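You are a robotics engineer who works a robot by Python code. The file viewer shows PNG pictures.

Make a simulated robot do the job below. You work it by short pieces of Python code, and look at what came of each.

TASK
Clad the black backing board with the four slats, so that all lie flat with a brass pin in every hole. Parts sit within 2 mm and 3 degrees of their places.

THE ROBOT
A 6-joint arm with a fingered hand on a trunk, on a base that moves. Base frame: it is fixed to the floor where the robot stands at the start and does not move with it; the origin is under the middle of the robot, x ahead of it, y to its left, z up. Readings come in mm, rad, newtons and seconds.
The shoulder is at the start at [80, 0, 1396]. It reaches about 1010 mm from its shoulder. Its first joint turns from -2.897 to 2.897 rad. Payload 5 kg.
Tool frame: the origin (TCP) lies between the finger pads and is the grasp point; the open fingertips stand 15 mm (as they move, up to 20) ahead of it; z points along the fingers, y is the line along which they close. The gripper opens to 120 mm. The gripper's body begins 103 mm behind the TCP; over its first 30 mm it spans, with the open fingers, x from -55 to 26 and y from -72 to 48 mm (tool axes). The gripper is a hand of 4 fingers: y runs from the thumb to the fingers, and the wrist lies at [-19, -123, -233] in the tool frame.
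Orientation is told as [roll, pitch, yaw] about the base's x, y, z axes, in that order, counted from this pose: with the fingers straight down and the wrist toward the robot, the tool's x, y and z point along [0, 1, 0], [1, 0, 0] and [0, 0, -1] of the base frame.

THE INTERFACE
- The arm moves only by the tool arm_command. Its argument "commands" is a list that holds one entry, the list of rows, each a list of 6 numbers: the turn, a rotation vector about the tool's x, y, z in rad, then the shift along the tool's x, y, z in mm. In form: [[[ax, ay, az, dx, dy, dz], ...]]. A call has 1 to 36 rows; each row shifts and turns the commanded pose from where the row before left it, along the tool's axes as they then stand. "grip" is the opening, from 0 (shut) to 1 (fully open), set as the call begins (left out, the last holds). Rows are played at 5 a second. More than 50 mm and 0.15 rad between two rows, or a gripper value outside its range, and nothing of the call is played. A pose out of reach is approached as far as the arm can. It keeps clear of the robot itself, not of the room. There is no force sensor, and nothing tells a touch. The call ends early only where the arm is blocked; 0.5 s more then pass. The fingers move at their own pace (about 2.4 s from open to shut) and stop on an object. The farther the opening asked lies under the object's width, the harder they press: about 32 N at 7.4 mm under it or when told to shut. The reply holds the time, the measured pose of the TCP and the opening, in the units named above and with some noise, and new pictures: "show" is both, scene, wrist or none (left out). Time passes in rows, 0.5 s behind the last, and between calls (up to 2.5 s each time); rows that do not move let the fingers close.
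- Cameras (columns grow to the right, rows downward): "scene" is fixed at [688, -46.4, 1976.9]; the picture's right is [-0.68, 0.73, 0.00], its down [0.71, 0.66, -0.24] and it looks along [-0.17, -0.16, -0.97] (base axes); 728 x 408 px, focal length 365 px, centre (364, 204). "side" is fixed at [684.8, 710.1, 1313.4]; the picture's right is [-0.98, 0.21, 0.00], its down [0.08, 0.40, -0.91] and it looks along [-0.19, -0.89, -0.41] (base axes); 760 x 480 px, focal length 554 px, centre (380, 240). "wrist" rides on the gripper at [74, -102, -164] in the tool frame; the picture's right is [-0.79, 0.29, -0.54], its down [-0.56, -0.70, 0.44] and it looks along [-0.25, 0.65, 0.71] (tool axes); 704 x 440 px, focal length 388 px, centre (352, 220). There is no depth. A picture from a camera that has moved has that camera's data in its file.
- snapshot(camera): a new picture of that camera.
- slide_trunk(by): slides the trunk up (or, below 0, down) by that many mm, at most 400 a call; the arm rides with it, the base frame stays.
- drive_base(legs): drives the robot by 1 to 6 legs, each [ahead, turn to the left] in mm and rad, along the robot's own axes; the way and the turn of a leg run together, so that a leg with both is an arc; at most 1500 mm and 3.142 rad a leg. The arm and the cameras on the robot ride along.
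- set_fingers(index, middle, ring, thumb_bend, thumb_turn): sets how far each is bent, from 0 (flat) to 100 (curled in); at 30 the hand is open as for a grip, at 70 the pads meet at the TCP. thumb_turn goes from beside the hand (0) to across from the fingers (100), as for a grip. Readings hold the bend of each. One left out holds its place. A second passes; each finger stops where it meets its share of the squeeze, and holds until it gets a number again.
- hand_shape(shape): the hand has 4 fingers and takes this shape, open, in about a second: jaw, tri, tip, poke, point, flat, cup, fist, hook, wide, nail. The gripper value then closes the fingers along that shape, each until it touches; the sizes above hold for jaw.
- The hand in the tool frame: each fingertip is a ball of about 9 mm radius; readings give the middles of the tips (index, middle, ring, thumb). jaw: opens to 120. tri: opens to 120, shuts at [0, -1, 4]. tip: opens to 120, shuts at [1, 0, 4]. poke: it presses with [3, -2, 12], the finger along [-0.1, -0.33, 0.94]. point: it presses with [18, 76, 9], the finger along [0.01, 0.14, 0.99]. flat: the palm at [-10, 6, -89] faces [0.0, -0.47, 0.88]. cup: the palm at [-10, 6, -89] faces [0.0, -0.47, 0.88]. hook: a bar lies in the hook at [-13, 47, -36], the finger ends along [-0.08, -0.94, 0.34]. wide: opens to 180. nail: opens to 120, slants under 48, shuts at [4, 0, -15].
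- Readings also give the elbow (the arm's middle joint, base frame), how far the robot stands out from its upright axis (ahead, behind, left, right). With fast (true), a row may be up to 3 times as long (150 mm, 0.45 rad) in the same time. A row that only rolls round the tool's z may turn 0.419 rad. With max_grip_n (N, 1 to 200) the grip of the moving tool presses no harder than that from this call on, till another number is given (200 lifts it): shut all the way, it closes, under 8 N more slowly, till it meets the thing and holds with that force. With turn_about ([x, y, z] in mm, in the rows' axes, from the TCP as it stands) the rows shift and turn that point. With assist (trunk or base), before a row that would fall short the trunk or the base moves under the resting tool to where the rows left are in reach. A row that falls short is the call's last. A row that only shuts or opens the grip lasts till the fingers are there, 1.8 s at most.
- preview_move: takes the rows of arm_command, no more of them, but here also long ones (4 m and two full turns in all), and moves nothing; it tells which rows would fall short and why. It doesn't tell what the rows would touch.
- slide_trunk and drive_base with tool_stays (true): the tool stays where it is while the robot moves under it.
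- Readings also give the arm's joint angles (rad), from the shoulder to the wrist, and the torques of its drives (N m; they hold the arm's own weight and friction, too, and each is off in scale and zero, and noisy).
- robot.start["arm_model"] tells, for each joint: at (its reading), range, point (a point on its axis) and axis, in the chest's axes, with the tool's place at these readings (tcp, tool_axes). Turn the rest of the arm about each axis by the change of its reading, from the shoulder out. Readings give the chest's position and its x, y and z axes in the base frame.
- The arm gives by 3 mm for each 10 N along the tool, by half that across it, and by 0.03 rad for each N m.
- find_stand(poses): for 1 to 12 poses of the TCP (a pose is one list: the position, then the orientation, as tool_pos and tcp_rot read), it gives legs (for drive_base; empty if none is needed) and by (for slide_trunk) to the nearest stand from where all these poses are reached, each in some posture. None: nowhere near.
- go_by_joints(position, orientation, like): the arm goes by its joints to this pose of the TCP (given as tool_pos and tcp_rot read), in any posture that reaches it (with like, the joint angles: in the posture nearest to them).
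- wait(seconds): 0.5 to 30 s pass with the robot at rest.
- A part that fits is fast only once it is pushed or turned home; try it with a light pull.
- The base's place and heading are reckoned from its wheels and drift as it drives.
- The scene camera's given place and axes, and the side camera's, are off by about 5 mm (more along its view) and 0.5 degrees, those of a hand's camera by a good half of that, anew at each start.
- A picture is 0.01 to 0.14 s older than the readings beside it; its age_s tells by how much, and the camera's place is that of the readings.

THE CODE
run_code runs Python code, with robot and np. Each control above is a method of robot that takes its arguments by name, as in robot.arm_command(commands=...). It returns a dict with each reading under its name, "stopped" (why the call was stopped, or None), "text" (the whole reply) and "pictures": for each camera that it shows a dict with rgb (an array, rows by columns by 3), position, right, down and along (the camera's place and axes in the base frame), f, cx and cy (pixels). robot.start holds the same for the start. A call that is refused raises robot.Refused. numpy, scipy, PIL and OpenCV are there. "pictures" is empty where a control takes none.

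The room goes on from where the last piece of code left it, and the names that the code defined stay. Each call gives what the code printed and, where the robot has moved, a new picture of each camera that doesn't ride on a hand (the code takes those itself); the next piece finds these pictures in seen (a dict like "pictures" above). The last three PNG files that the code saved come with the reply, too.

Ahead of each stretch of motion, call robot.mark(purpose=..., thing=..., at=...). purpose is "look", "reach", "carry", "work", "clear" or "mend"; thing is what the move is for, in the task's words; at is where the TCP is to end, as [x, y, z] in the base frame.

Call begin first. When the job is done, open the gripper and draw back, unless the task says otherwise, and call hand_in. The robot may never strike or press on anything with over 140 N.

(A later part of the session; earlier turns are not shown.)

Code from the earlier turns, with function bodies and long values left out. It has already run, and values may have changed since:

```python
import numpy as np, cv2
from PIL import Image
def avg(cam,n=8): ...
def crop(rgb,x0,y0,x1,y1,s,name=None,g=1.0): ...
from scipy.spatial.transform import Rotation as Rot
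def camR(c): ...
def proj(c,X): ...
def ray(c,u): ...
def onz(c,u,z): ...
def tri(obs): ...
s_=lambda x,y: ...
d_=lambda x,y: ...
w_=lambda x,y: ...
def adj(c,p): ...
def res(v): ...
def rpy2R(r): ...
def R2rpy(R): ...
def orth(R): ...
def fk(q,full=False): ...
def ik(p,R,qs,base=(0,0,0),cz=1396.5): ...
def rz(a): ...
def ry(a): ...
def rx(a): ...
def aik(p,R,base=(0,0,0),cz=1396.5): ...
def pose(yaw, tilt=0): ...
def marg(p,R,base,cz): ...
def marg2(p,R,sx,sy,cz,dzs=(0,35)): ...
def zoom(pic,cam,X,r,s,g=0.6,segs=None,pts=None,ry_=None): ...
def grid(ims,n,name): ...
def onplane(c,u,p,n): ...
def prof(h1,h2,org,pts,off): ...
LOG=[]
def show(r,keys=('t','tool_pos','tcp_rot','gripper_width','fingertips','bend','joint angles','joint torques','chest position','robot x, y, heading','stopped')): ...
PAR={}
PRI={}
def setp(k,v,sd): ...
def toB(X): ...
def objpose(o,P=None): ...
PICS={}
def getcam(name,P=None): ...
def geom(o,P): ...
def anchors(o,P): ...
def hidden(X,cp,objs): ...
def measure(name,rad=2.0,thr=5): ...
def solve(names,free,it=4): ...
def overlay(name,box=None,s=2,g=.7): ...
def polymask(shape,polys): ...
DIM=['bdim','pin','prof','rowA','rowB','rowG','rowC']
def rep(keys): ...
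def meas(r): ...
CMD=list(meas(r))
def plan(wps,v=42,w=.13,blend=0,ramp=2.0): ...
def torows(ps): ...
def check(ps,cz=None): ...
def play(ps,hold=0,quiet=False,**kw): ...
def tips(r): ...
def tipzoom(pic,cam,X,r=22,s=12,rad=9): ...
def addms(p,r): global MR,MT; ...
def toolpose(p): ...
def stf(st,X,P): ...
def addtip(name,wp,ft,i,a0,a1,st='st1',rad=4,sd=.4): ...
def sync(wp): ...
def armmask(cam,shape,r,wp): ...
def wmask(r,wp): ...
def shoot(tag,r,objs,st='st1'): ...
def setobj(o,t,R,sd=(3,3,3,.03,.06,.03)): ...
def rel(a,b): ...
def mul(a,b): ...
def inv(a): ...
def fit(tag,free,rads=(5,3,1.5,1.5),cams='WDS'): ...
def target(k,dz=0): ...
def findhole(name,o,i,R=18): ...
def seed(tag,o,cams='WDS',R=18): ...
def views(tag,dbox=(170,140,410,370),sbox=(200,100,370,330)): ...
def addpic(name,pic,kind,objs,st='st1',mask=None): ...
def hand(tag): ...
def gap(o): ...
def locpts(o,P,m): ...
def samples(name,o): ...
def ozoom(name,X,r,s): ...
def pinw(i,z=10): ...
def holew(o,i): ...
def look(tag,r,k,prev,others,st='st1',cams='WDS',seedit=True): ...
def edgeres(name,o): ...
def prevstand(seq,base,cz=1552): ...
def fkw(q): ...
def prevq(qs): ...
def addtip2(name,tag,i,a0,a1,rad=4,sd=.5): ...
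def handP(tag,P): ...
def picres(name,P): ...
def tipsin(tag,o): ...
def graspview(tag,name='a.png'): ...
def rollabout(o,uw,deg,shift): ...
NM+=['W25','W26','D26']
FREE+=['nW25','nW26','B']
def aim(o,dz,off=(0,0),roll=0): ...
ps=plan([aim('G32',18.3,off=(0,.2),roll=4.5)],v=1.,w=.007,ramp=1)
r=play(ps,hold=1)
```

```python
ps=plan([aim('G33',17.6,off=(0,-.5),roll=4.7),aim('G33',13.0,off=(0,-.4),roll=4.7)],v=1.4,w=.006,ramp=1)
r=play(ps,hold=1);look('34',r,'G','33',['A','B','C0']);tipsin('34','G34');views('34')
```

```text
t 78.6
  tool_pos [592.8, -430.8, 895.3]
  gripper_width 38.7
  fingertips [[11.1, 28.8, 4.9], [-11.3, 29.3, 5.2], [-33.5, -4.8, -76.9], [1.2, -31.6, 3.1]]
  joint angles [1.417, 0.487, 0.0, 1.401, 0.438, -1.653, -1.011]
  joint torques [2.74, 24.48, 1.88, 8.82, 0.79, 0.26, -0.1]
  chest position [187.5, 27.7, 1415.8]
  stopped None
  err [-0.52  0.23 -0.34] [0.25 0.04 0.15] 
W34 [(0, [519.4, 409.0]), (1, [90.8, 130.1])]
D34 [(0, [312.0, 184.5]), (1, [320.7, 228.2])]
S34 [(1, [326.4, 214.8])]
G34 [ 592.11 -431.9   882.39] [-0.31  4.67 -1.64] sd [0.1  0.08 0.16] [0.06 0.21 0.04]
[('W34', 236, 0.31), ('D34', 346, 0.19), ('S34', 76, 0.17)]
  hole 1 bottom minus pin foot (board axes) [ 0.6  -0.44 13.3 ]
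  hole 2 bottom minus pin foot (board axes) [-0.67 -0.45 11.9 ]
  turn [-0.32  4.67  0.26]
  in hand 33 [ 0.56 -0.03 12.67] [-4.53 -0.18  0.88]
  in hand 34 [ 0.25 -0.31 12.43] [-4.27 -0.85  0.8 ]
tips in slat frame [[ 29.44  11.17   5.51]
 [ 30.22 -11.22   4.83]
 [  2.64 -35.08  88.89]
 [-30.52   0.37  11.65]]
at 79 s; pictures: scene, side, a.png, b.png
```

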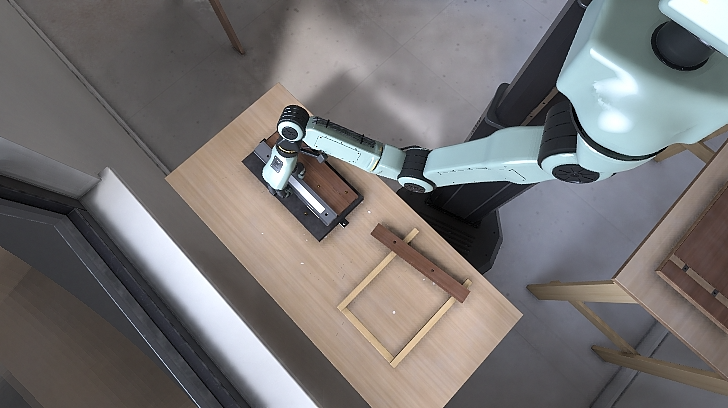

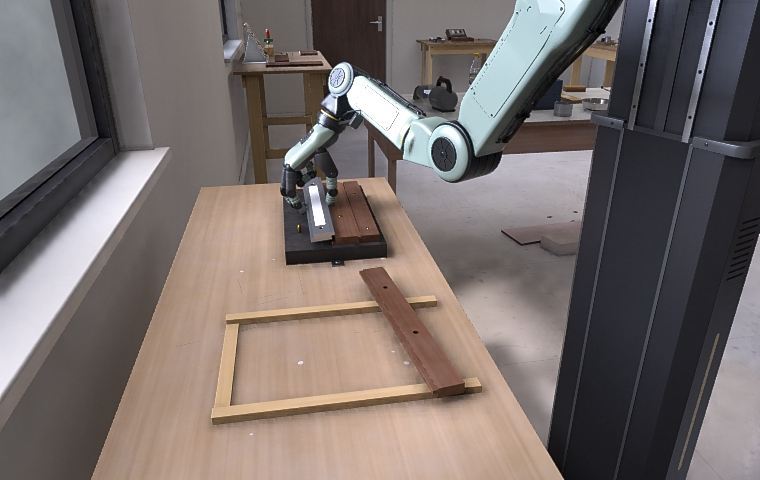

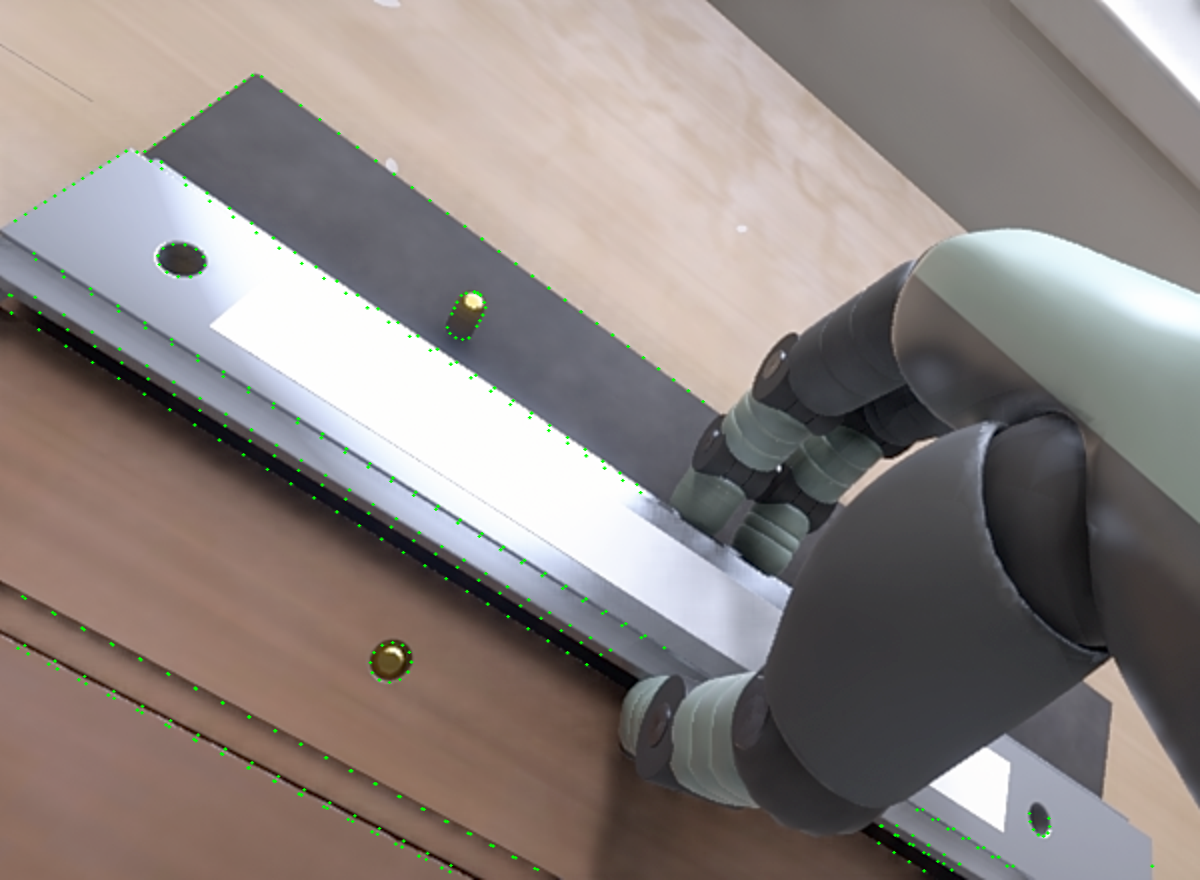

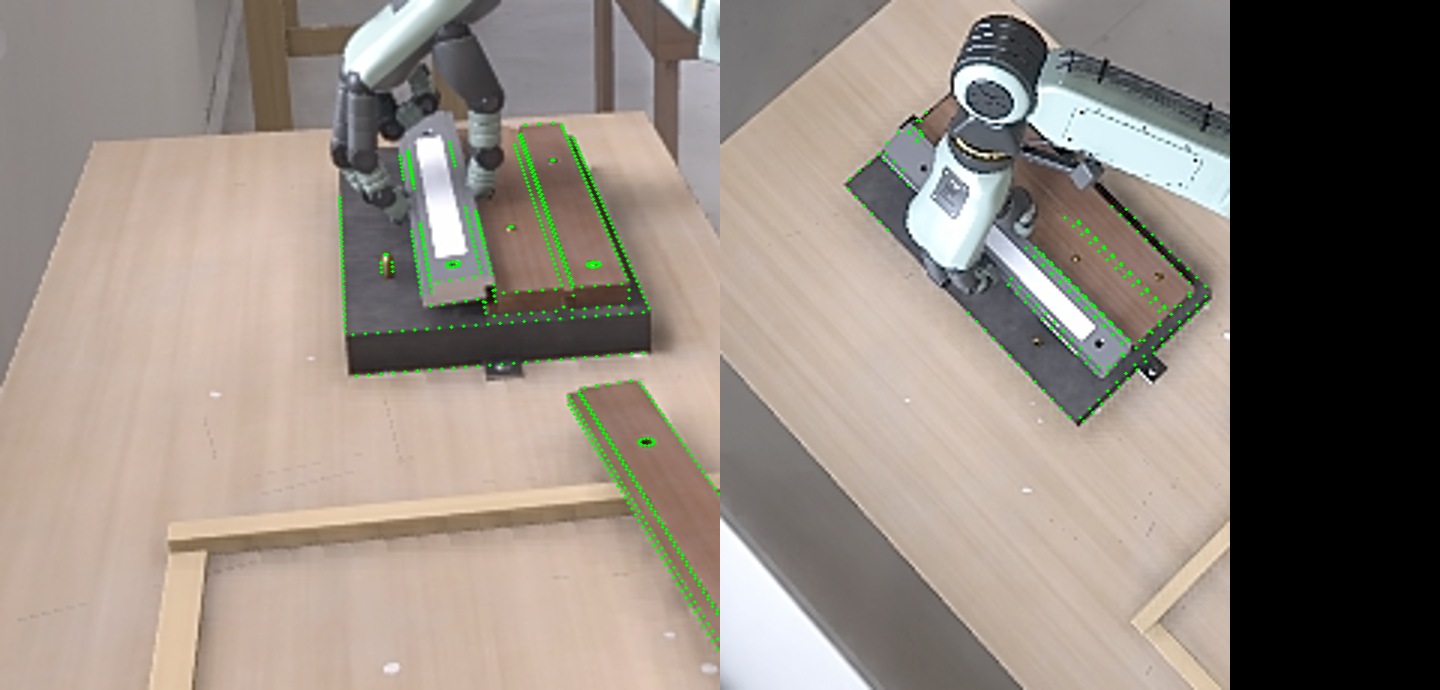

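```python
robot.mark(purpose='work',thing='let the third slat slide down its pins',at=hand('34')[0].round(1).tolist())
r=play([],hold=3,grip=54/120)
shoot('35',r,['board','A','B','G','C0']);setobj('G',*target('G',.5));
Image.fromarray(PICS['W35']['pic']['rgb']).resize((1408,880),Image.BICUBIC).save('a.png')
grid([zoom(PICS['D35']['pic'],getcam('D0'),target('B')[0]+[20,40,0],55,9,.6)],1,'b.png')
fit('35',['G'],(3,2,1.5,1.5));gap('G')
```

```text
t 80.4
  tool_pos [593.0, -430.8, 895.0]
  gripper_width 54.1
  fingertips [[10.6, 35.1, 5.3], [-11.3, 35.2, 4.7], [-32.9, -7.4, -65.6], [-0.6, -36.6, 2.7]]
  joint angles [1.417, 0.489, 0.0, 1.4, 0.44, -1.653, -1.012]
  joint torques [3.25, 24.31, 1.68, 8.34, 0.71, 0.34, -0.13]
  chest position [187.5, 27.8, 1415.8]
  stopped None
  err [-0.32  0.23 -0.64] [0.3  0.04 0.2 ] 
G [ 592.32 -431.82  869.61] [ 0.15 -0.61 -1.81] sd [0.09 0.09 0.11] [0.06 0.2  0.04]
[('W35', 213, 0.27), ('D35', 330, 0.21), ('S35', 75, 0.18)]
  hole 1 bottom minus pin foot (board axes) [ 0.41 -0.36 -0.43]
  hole 2 bottom minus pin foot (board axes) [ 0.02 -0.36  0.26]
  turn [ 0.15 -0.61  0.08]
at 80 s; pictures: scene, side, a.png, b.png
```

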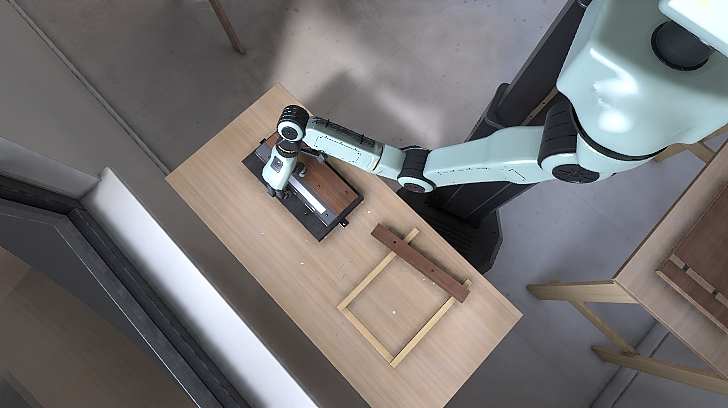

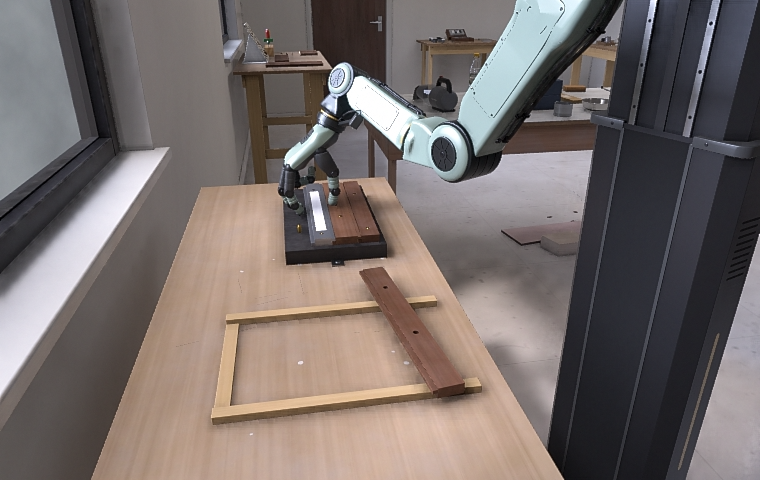

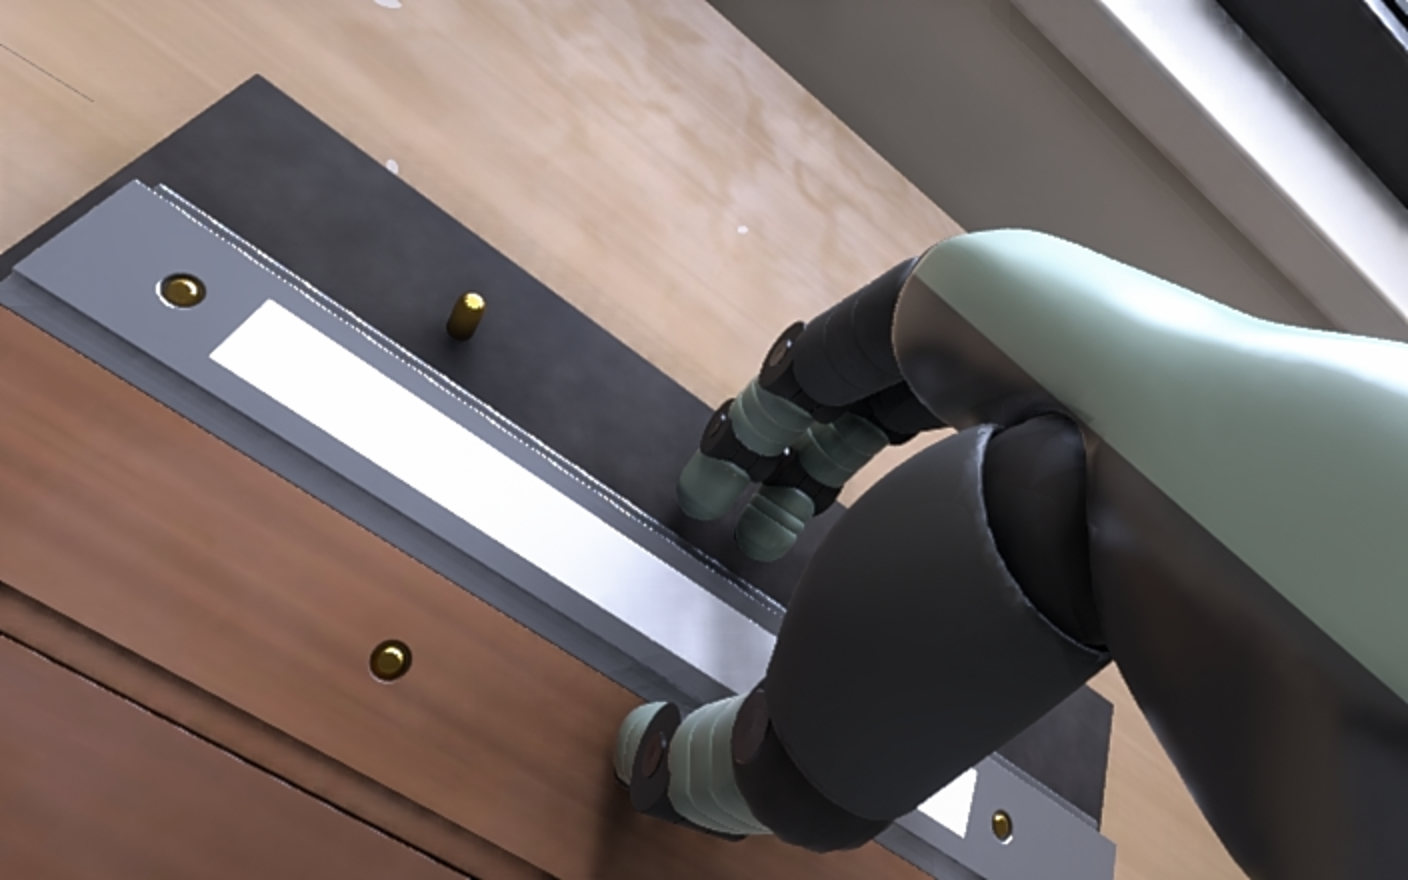

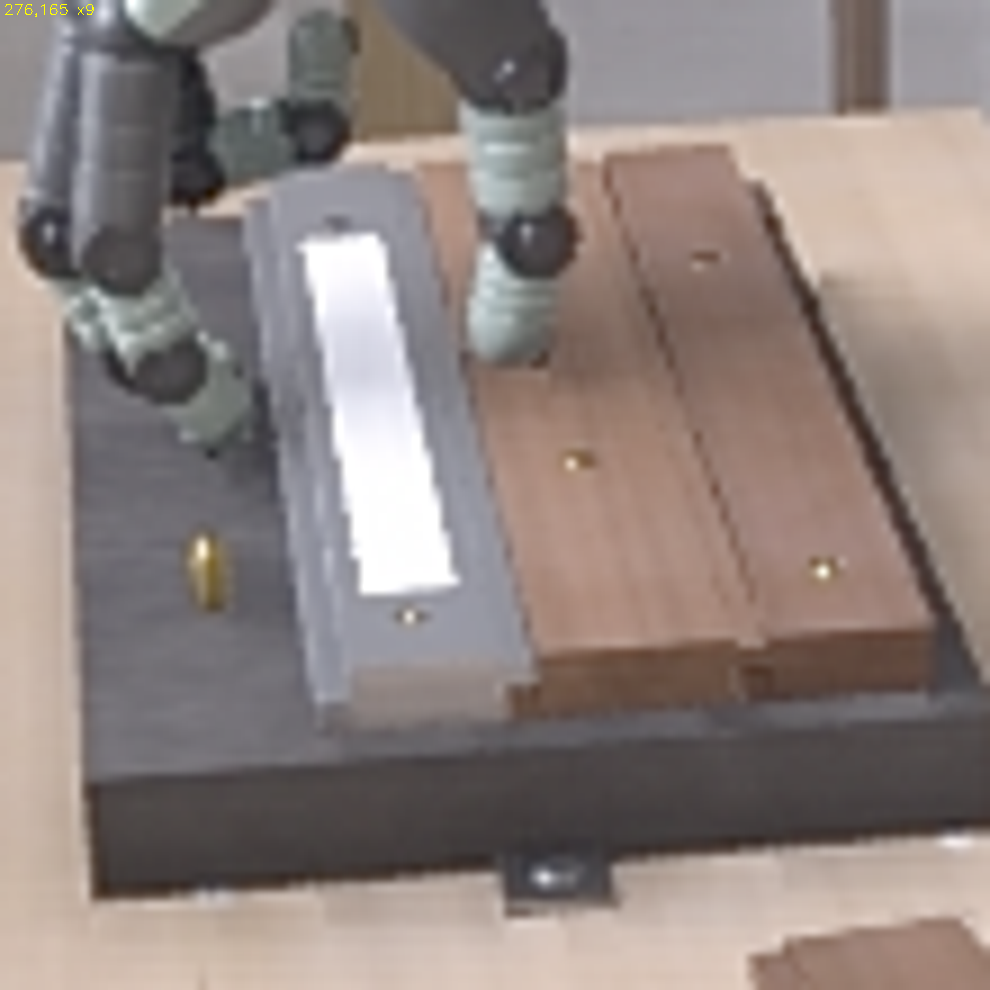

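```python
sc=getcam('S0')
for z in(150,250): print(z,[onz(sc,(380+x/3,y/3),z)[:2] for x,y in[(220,497),(350,612),(415,560),(275,440)]])
dd=getcam('D0');Zb=rz(.298)
for u in[(570,300),(740,300)]:
    rr=Zb.T@ray(dd,u);pp=Zb.T@(dd['position']-[187,27.6,0]);print(u,[(pp+rr*(y-pp[1])/rr[1]).round(0) for y in(-90,0,90)])
def legs2poses(b,legs,n=6):
    out=[];x,y,h=b
    for a,t in legs:
        for k in range(n):
            x+=a/n*np.cos(h+t/n/2);y+=a/n*np.sin(h+t/n/2);h+=t/n;out.append((x,y,h))
    return out
LEGS=[[0,-1.92],[250,0],[105,.65]];bp=legs2poses((187.5,27.7,.298),LEGS)
hp,hR=hand('35');hp=hp+[0,0,143]
for b in bp[::2]+bp[-1:]: print(np.round(b,2),*aik(hp,hR,b,1559))
t,R=objpose('C0');yC=np.degrees(PAR['C0'][2])%360;print(t,yC)
for dz in(0,20,40,55): print(dz,*aik(t+R@[-3.5,0,13+dz],pose(yC,5),bp[-1],1559))
for dz in(12,40): print(dz,*aik(target('C',dz+13)[0],pose(-2,9.5),bp[-1],1559))
```

```text
150 [array([-112.31, -150.5 ]), array([-104.62,  146.46]), array([-255.18,  170.87]), array([-262.25, -148.03])]
250 [array([ -68.65, -144.58]), array([-61.37, 136.14]), array([-203.7 ,  159.22]), array([-210.39, -142.24])]
(570, 300) [array([-40., -90., 807.]), array([ 68.,   0., 884.]), array([176.,  90., 961.])]
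(740, 300) [array([-634.,  -90.,  637.]), array([-437.,   -0.,  740.]), array([-239.,   90.,  842.])]
[187.5   27.7   -0.02] [ 1.08  0.43  0.    1.5   0.44 -1.68 -0.98] 602.2092208244385
[187.5   27.7   -0.66] [ 0.37  0.35  0.    1.62  0.42 -1.7  -0.9 ] 572.4634101417323
[187.5  27.7  -1.3] [-0.37  0.35  0.    1.62  0.39 -1.66 -0.82] 572.2909868933905
[185.37 -13.91  -1.62] [-0.79  0.31  0.    1.68  0.36 -1.65 -0.72] 557.4836330994902
[181.1  -97.14  -1.62] [-0.93  0.18  0.    1.86  0.31 -1.65 -0.59] 510.5683591533629
[ 176.84 -180.36   -1.62] [-1.1   0.08  0.    1.99  0.24 -1.64 -0.43] 473.773138170788
[ 174.76 -239.47   -1.51] [-1.13  0.01  0.    2.08  0.18 -1.63 -0.32] 448.06589374902376
[ 180.51 -273.94   -1.3 ] [-0.97 -0.07  0.    2.17  0.15 -1.63 -0.26] 422.83913694439116
[ 193.55 -306.37   -1.08] [-0.81 -0.16  0.    2.25  0.13 -1.62 -0.21] 396.45752155232384
[ 202.61 -321.34   -0.97] [-0.72 -0.21  0.    2.29  0.12 -1.61 -0.2 ] 383.17435825714034
[504.01  14.58 852.3 ] 185.83280520195711
0 [-1.85  0.54  0.    0.78  0.38 -1.73 -2.38] 720.3761205265346
20 [-1.85  0.51  0.    0.89  0.39 -1.8  -2.35] 708.0295316220763
40 [-1.85  0.49  0.    0.98  0.4  -1.87 -2.32] 696.0387060164782
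55 [-1.85  0.48  0.    1.04  0.41 -1.92 -2.3 ] 687.2902787332152
12 [-0.77 -0.17  0.    1.84  0.08 -1.19 -0.18] 517.1759397541523
40 [-0.77 -0.17  0.    1.92  0.08 -1.27 -0.17] 495.03468274726
at 80 s; pictures: none, as the robot has not moved
```

```python
robot.mark(purpose='clear',thing='third slat (grey)',at=hp.round(1).tolist())
r=robot.slide_trunk(by=143);show(r,('t','tool_pos','tcp_rot','chest position','stopped'))
t,R=objpose('C0');pC=t+R@[-3.5,0,13]
robot.mark(purpose='reach',thing='fourth slat (brown, on the rack)',at=pC.round(1).tolist())
r=robot.drive_base(legs=LEGS,tool_stays=True);show(r);print(r['text'])
setp('st2',np.zeros(3),[10,10,.02])
W36=shoot('36',r,['board','A','B','G','C0'],'st2');Image.fromarray(overlay('W36',(0,0,600,440),2)).save('a.png')
```

```text
t 82.7
  tool_pos [593.9, -432.5, 1037.7]
  tcp_rot [0.012, 0.156, -0.013]
  chest position [186.9, 27.1, 1556.7]
  stopped None
  t 109.3
  tool_pos [601.9, -427.3, 1037.5]
  tcp_rot [0.01, 0.151, 0.008]
  gripper_width 54.1
  fingertips [[10.6, 35.1, 5.3], [-11.3, 35.2, 4.7], [-32.4, -8.3, -64.6], [-0.6, -36.6, 2.7]]
  bend [52.0, 52.0, 95.0, 51.0, 100.0]
  joint angles [-0.735, -0.209, 0.0, 2.299, 0.113, -1.607, -0.187]
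  joint torques [3.28, 6.42, 1.81, 9.16, -0.11, 0.93, -0.07]
  chest position [209.8, -326.8, 1557.8]
  robot x, y, heading [209.4, -326.1, -0.948]
  stopped None
t: 109.3
tool_pos: [601.9, -427.3, 1037.5]
tcp_rot: [0.01, 0.151, 0.008]
gripper_width: 54.1
shape: tri
bend: [52.0, 52.0, 95.0, 51.0, 100.0]
fingertips: [[10.6, 35.1, 5.3], [-11.3, 35.2, 4.7], [-32.4, -8.3, -64.6], [-0.6, -36.6, 2.7]]
joint angles: [-0.735, -0.209, 0.0, 2.299, 0.113, -1.607, -0.187]
joint torques: [3.28, 6.42, 1.81, 9.16, -0.11, 0.93, -0.07]
elbow: [209.0, -382.5, 1151.1]
trunk travel left (down, up): [-837.0, 3.0]
robot x, y, heading: [209.4, -326.1, -0.948]
stands out: [389.0, 296.0, 338.0, 338.0]
chest position: [209.8, -326.8, 1557.8]
chest axes: [[0.5816, -0.8135, 0.0], [0.8135, 0.5816, -0.0001], [0.0001, 0.0, 1.0]]
at 109 s; pictures: scene, side, a.png
```

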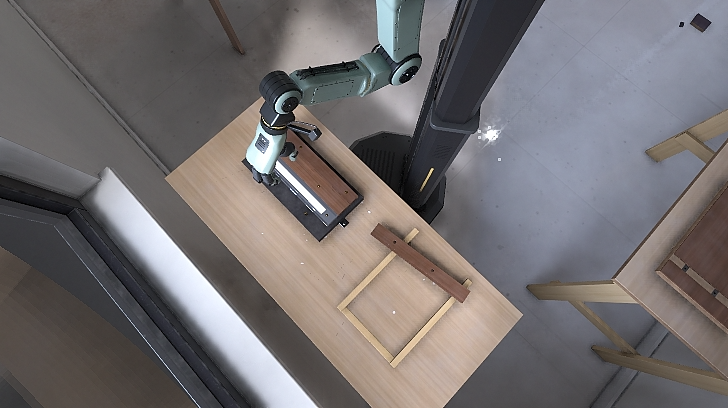

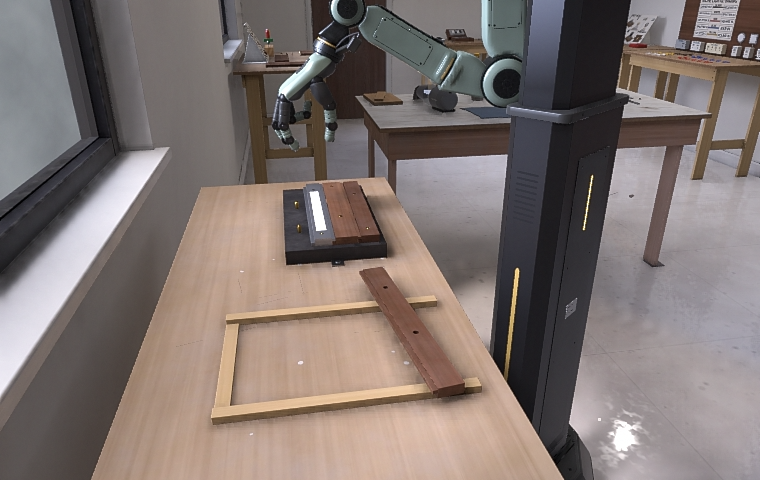

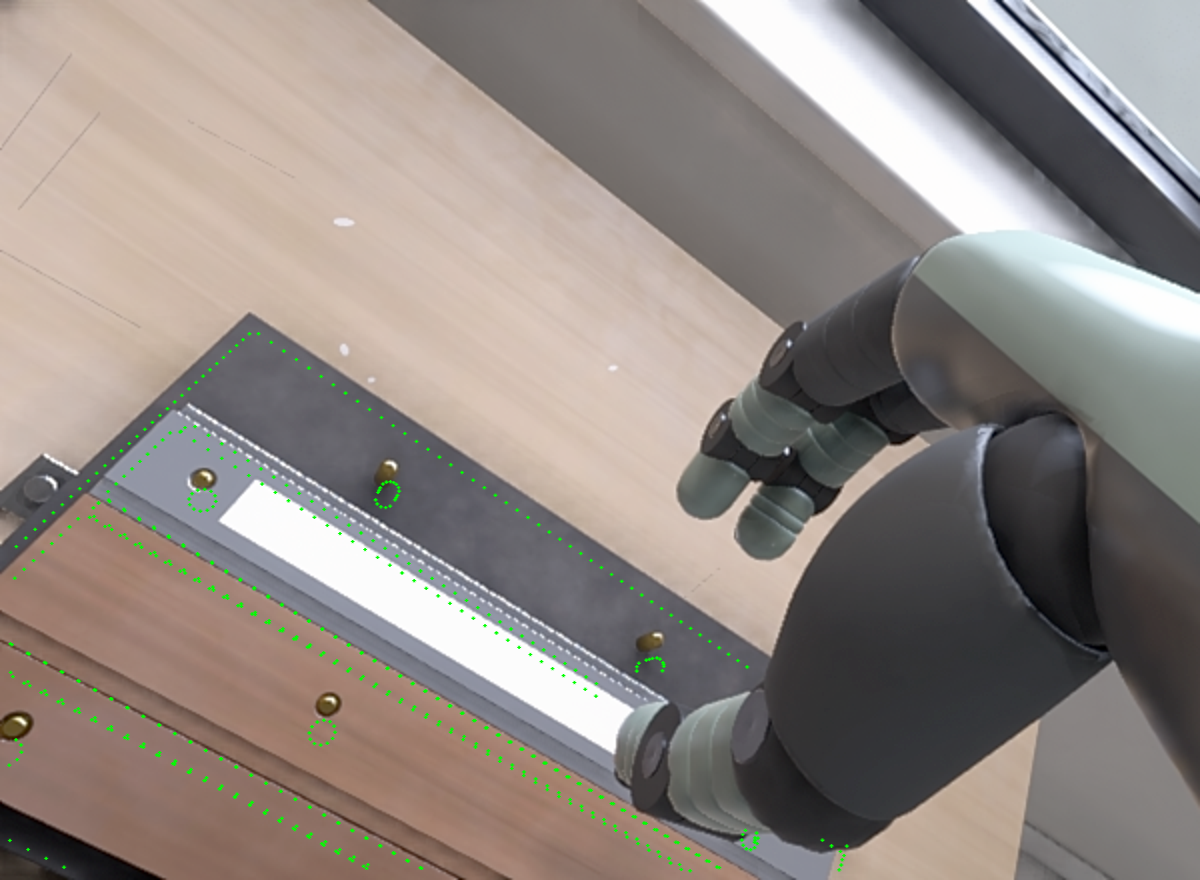

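```python
PICS['W36']['pts']=[('board',5,15,np.array([203,478])/2,1.),('board',3,15,np.array([328,704])/2,1.),('board',1,15,np.array([15,724])/2,1.),('board',7,15,np.array([388,468])/2,1.),('board',6,15,np.array([654,639])/2,1.)]
solve(['W36'],['st2']);PICS['W36']['pts']=[]
PRI['G'][1][:]=[2,2,2,.01,.02,.01]
for rad in(3,1.5,1.5): measure('W36',rad);sd=solve(['W36'],['st2','nW36'],2)
print(PAR['st2'],np.degrees(PAR['st2'][2]),sd,PAR['nW36'],hand('36')[0]);Image.fromarray(overlay('W36',(0,0,600,440),2)).save('a.png')
ST='st2'
def meas_w(r): p,R=meas(r);return stf(ST,p,PAR),rz(PAR[ST][2])@R
def toread(p):
    s=PAR[ST];c0=np.array([600,-300,0.]);return (rz(-s[2])@(np.array(p)-c0-[s[0],s[1],0])+c0).round(1).tolist()
def check(ps,cz=None):
    r=LOG[-1];ch=stf(ST,np.array(r['chest position']),PAR);ax=r['chest axes'][0];base=(ch[0],ch[1],np.arctan2(ax[1],ax[0])+PAR[ST][2]);Q=[];Ds=[]
    for a,b in ps:
        q,D=aik(a,b,base,cz or ch[2]);Ds.append(D);Q.append(q if q is not None else np.full(7,np.nan))
    Q=np.array(Q);print('rows',len(ps),'Dmax %.0f'%max(Ds),'qmin',Q.min(0),'qmax',Q.max(0),'step',abs(np.diff(Q,axis=0)).max(0) if len(Q)>1 else '');return Q
def play(ps,hold=0,quiet=False,**kw):
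    r=robot.arm_command(commands=[torows(ps)+[[0.]*6]*hold],**kw)
    if ps: CMD[0],CMD[1]=ps[-1]
    if quiet: LOG.append(r)
    else: show(r,('t','tool_pos','gripper_width','fingertips','joint angles','joint torques','chest position','stopped'))
    p,R=meas_w(r);print('  err',p-CMD[0],np.degrees(Rot.from_matrix(R@CMD[1].T).as_rotvec()),r['stopped'] or '')
    if 'short' in r['text']: print(r['text'])
    return r
CMD[0],CMD[1]=hand('36')
t,R=objpose('C0');RC=pose(yC,5);pC=t+R@[-3.0,0,13]
wps=[([585,-290,985],pose(62,8)),([545,-110,935],pose(135,6)),(pC+[4,-12,44],pose(yC-6,5)),(pC+[0,0,36],RC)]
ps=plan(wps,v=[42,42,42,12],w=.14,blend=1.);Q=check(ps);print(Q[::3]);print(robot.preview_move(commands=[torows(ps)])['text']);check([(pC,RC)])
```

```text
[-6.89 -4.93 -0.02] -1.1627449199960034 {'st2': array([0.61, 0.55, 0.  ]), 'nW36': array([0.44, 0.49, 0.32, 0.  , 0.  , 0.  ])} [-0.34  0.07 -0.12  0.   -0.    0.  ] [ 595.01 -433.24 1037.18]
rows 26 Dmax 699 qmin [-1.85 -0.22  0.    0.96  0.13 -1.89 -2.33] qmax [-0.73  0.5   0.    2.29  0.55 -1.59 -0.22] step [0.06 0.06 0.   0.1  0.05 0.02 0.1 ]
[[-0.73 -0.21  0.    2.29  0.13 -1.6  -0.22]
 [-0.81 -0.21  0.    2.24  0.26 -1.59 -0.5 ]
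 [-0.92 -0.18  0.    2.15  0.38 -1.62 -0.78]
 [-1.06 -0.12  0.    2.03  0.46 -1.68 -1.04]
 [-1.22 -0.04  0.    1.9   0.52 -1.74 -1.28]
 [-1.39  0.06  0.    1.73  0.55 -1.81 -1.52]
 [-1.56  0.19  0.    1.52  0.54 -1.86 -1.78]
 [-1.72  0.35  0.    1.26  0.48 -1.89 -2.06]
 [-1.84  0.49  0.    0.99  0.41 -1.86 -2.31]]
every row is in reach
fingertips at the last pose, as now bent (base frame): [[473.0, 4.0, 893.0], [470.0, 26.0, 893.0], [505.0, 52.0, 966.0], [544.0, 23.0, 901.0]]
rows 1 Dmax 721 qmin [-1.85  0.54  0.    0.78  0.39 -1.73 -2.38] qmax [-1.85  0.54  0.    0.78  0.39 -1.73 -2.38] step
at 109 s; pictures: scene, side, a.png
```

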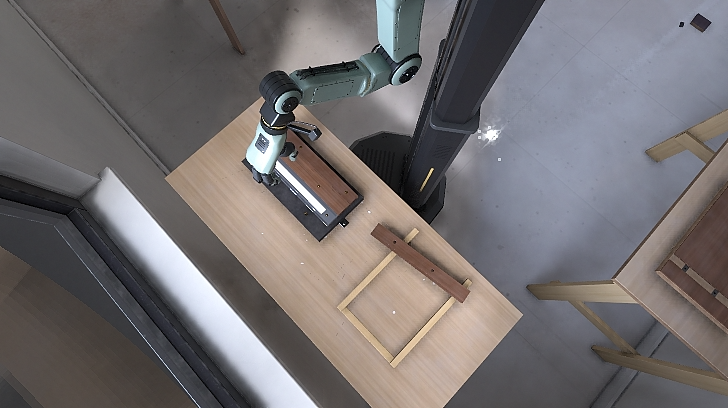

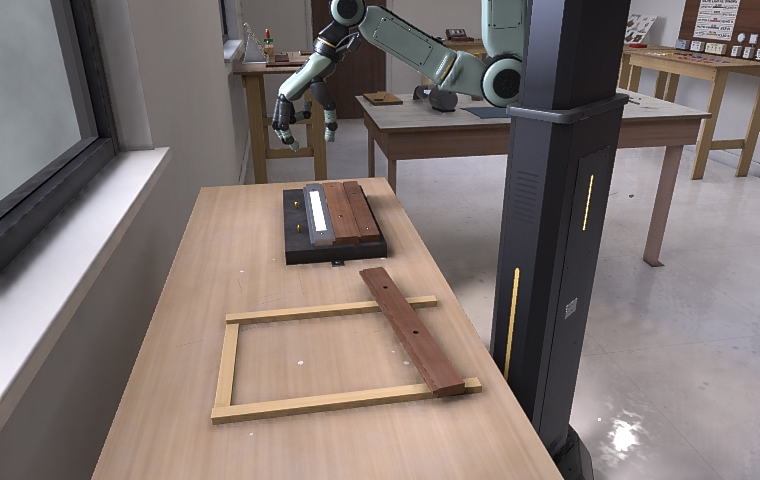

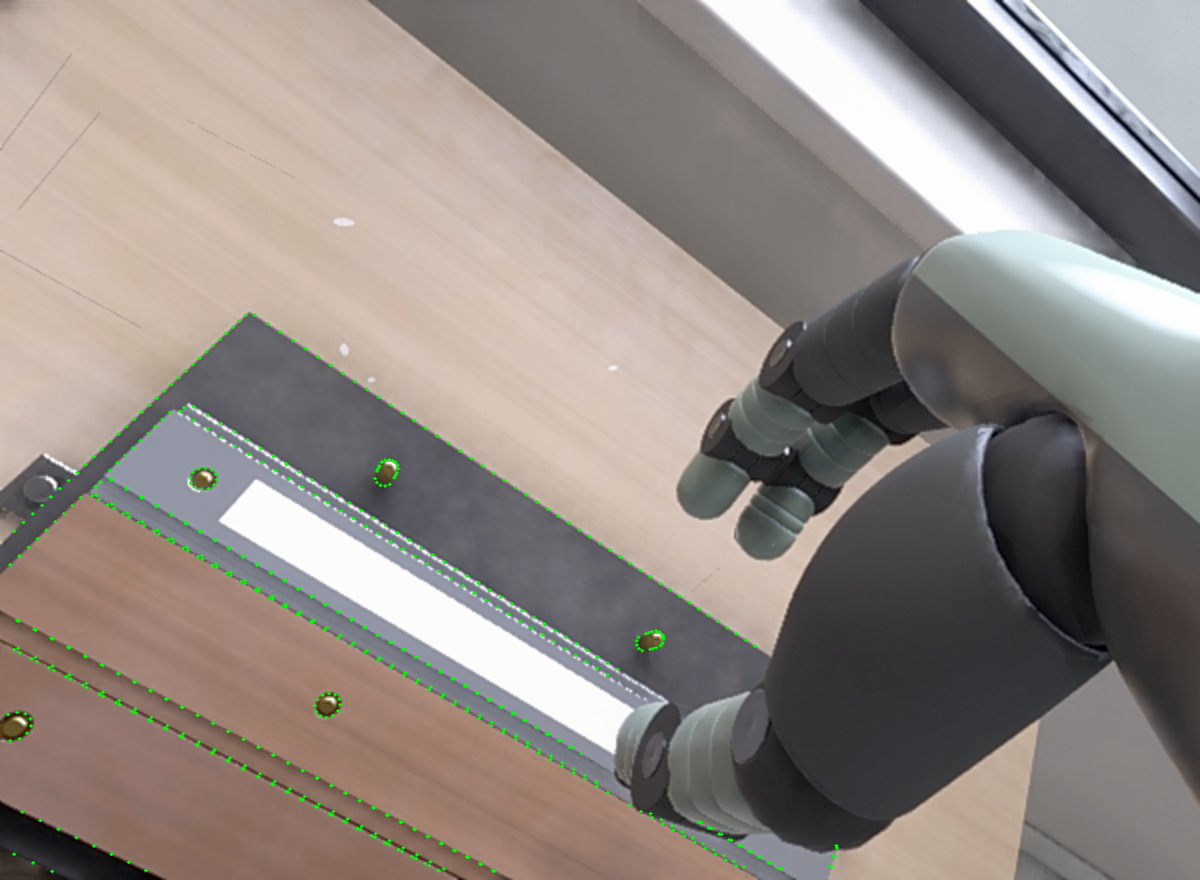

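```python
robot.mark(purpose='reach',thing='fourth slat (brown, on the rack)',at=toread(pC))
r=play(ps,hold=1,grip=58/120)
W37=shoot('37',r,['board','A','B','G','C0'],'st2')
for i in(0,1):
    u=findhole('W37','C0',i,20);print(u)
    if u is not None: PICS['W37']['pts'].append(('C0',i,0,u,1.))
solve(['W36','W37'],['st2','nW36','nW37']);PICS['W37']['pts']=[]
addtip2('W37','37',0,40,190,rad=3,sd=.7);addtip2('W37','37',1,40,160,rad=3,sd=.7)
PICS['D36']['mask']=None if False else PICS['D36']['mask']
NM+=['W36','W37','D36'];FREE+=['st2','nW36','nW37','G']
for rad in(2.5,1.5):
    for n in NM: measure(n,rad if n[0]=='W' else 1.3)
    SD=solve(NM,FREE+DIM,2)
rep(['mount','st2','zt','zr','board','C0','nW37']+DIM);gap('A');gap('B');gap('G');tipsin('37','C0');views('37',(300,200,540,430),(330,170,500,350))
```

```text
t 114.7
  tool_pos [507.3, 19.0, 902.7]
  gripper_width 56.9
  fingertips [[10.4, 37.5, 4.9], [-11.1, 38.1, 5.3], [-32.4, -8.3, -64.6], [0.1, -38.9, 2.8]]
  joint angles [-1.854, 0.501, 0.0, 0.967, 0.394, -1.859, -2.321]
  joint torques [3.72, 22.84, 1.6, 7.35, 0.44, -0.91, -0.05]
  chest position [210.3, -327.1, 1558.1]
  stopped None
  err [-0.1   1.01  1.4 ] [-0.09 -0.28  0.08] 
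None
[185.11 223.77]
mount [-3.0494, -0.319, -1.1174, -0.0051, 0.0041, -0.0] sd [0.191, 0.218, 0.258, 0.001, 0.001, 0.0]
st2 [-6.8175, -5.0273, -0.0209] sd [0.44, 0.418, 0.001]
zt [840.5209] sd [0.258]
zr [11.7407] sd [0.11]
board [566.8069, -430.6109, -0.033] sd [0.148, 0.154, 0.001]
C0 [503.9487, 14.8393, -3.0399] sd [0.228, 0.281, 0.001]
nW37 [0.7438, -0.5186, -0.8132, 0.0002, -0.0017, 0.0] sd [0.379, 0.384, 0.298, 0.001, 0.001, 0.001]
bdim [195.703, 363.1631, 29.1787] sd [0.123, 0.224, 0.08]
pin [3.7095, 16.3774, 2.5151, 13.6322] sd [0.019, 0.134, 0.155, 0.138]
prof [15.7464, 6.6635, 7.5749, 13.8313, 339.6414, 4.2195] sd [0.046, 0.023, 0.059, 0.09, 0.191, 0.011]
rowA [-67.716, -74.9031, 135.1603, 17.9302, 0.2468] sd [0.104, 0.135, 0.151, 0.021, 0.145]
rowB [-20.6981, -140.0117, 59.8146, 21.6848, -0.0232] sd [0.075, 0.101, 0.121, 0.051, 0.114]
rowG [25.304, -119.7464, 145.2247, 16.4467, 0.2412] sd [0.074, 0.137, 0.111, 0.037, 0.096]
rowC [67.9281, -45.1601, 95.0424, 18.5162, -0.2824] sd [0.072, 0.112, 0.093, 0.043, 0.112]
rtip [8.3961, 10.3329] sd [0.132, 0.198]
  hole 1 bottom minus pin foot (board axes) [-0.84 -0.12  0.41]
  hole 2 bottom minus pin foot (board axes) [-0.23 -0.12  0.3 ]
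  turn [-0.03  0.41 -0.17]
  hole 1 bottom minus pin foot (board axes) [-0.18 -0.02  0.84]
  hole 2 bottom minus pin foot (board axes) [-0.14 -0.03  0.37]
  turn [-0.14  0.16 -0.01]
  hole 1 bottom minus pin foot (board axes) [ 0.18 -0.3   0.3 ]
  hole 2 bottom minus pin foot (board axes) [-0.08 -0.3   0.35]
  turn [ 0.01 -0.97  0.06]
tips in slat frame [[ 33.16  10.51  41.85]
 [ 33.7  -10.99  41.36]
 [ -6.02 -32.4  115.22]
 [-42.72   0.24  51.01]]
at 115 s; pictures: scene, side, a.png, b.png
```

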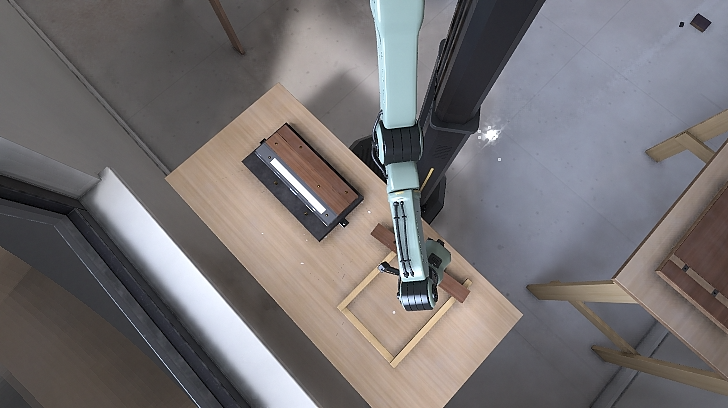

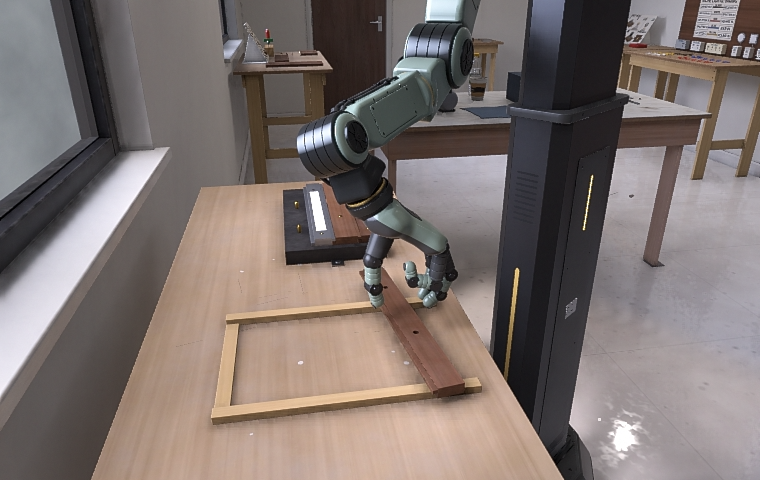

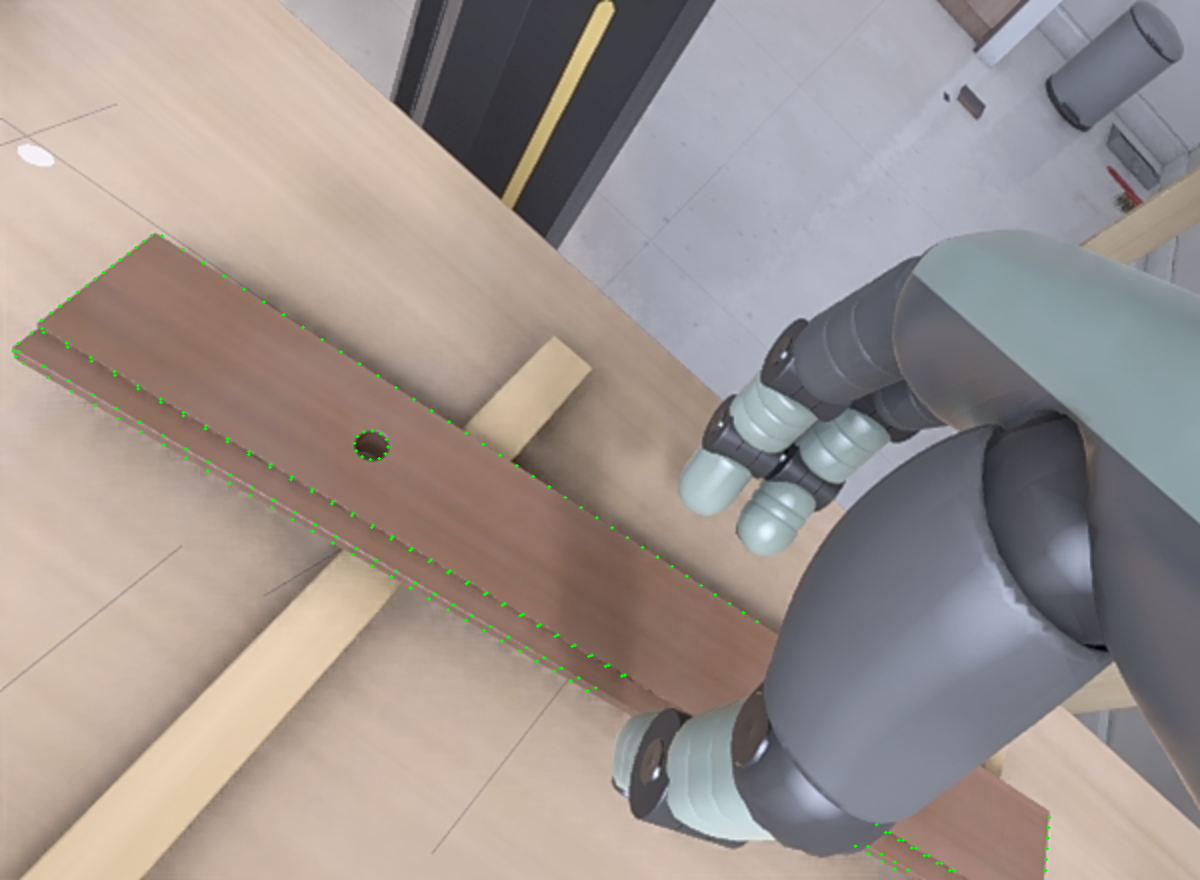

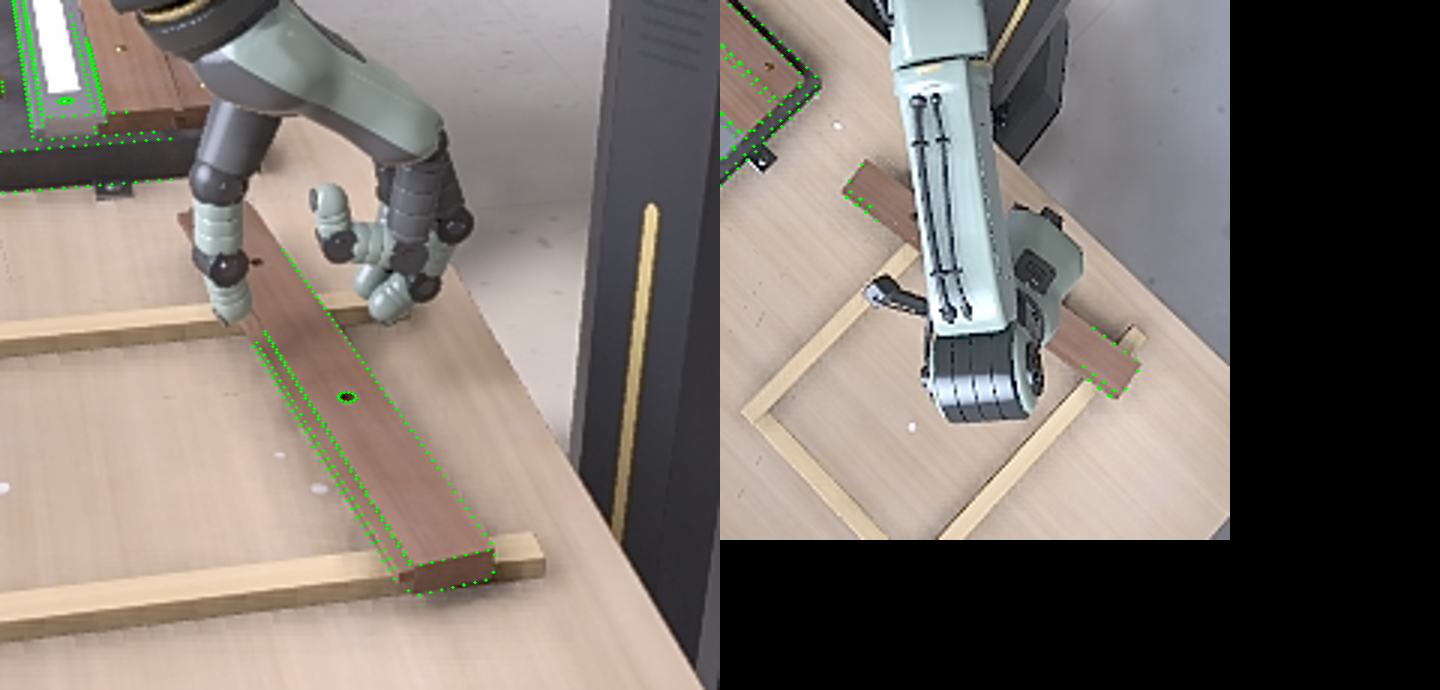

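```python
CMD[0],CMD[1]=hand('37');t,R=objpose('C0');RC=pose(np.degrees(PAR['C0'][2]),4.6);pC=t+R@[-2.4,0,12.7]
ps=plan([(pC+[0,0,16],RC),(pC+[0,0,.3],RC)],v=[12,7],blend=.4);check(ps)
r=play(ps,hold=1);shoot('38',r,['board','A','B','G','C0'],'st2');fit('38',[],(3,2,1.5),'W');tipsin('38','C0');e=hand('38')[0]-pC;print(e,np.degrees(R2rpy(hand('38')[1])))
assert np.abs(e).max()<3
r=play([(CMD[0]-.7*e,CMD[1])],hold=5,grip=0,max_grip_n=25)
shoot('39',r,['board','A','B','G','C39'],'st2');setobj('C39',*objpose('C0'));seed('39','C39');fit('39',['C39'],(3,3,1.5,1.5));tipsin('39','C39');graspview('39')
```

```text
rows 7 Dmax 722 qmin [-1.85  0.5   0.    0.77  0.39 -1.85 -2.38] qmax [-1.85  0.55  0.    0.96  0.39 -1.73 -2.33] step [0.   0.01 0.   0.05 0.   0.03 0.02]
  t 116.6
  tool_pos [505.9, 18.1, 864.7]
  gripper_width 56.9
  fingertips [[10.4, 37.5, 4.9], [-11.1, 38.1, 5.3], [-32.4, -8.3, -64.6], [0.1, -38.9, 2.8]]
  joint angles [-1.852, 0.55, 0.0, 0.763, 0.393, -1.723, -2.382]
  joint torques [3.27, 24.22, 1.64, 6.5, 0.45, -0.95, -0.16]
  chest position [210.3, -327.4, 1558.1]
  stopped None
  err [-0.58 -0.11 -0.56] [-0.06  0.07 -0.24] 
[('W38', 54, 0.55)]
tips in slat frame [[ 33.28  13.14   3.1 ]
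 [ 33.8   -8.37   2.65]
 [ -6.84 -29.59  76.07]
 [-42.72   3.    11.37]]
[ 1.6  -2.67 -1.69] [   0.01    4.64 -174.3 ]
  t 118.3
  tool_pos [504.8, 19.6, 865.1]
  gripper_width 36.2
  fingertips [[10.8, 27.0, 4.5], [-12.1, 28.2, 4.4], [-33.0, -8.3, -71.7], [0.0, -30.0, 3.2]]
  joint angles [-1.855, 0.552, 0.0, 0.763, 0.393, -1.723, -2.379]
  joint torques [2.73, 24.11, 1.52, 6.78, 0.58, -1.01, -0.1]
  chest position [210.3, -327.4, 1558.1]
  stopped None
  err [-0.53 -0.45 -1.34] [-0.06  0.07 -0.12] 
W39 [(1, [194.7, 194.0])]
D39 [(0, [416.4, 331.8])]
S39 []
C39 [502.67  14.24 852.67] [   0.21    1.38 -173.95] sd [0.2  0.3  0.25] [0.06 0.23 0.06]
[('W39', 118, 0.31), ('D39', 131, 0.32), ('S39', 94, 0.14)]
tips in slat frame [[ 24.54   9.56   5.92]
 [ 25.58 -13.35   6.02]
 [ -6.86 -33.81  84.05]
 [-32.38  -0.83  10.36]]
at 118 s; pictures: scene, side, a.png
```

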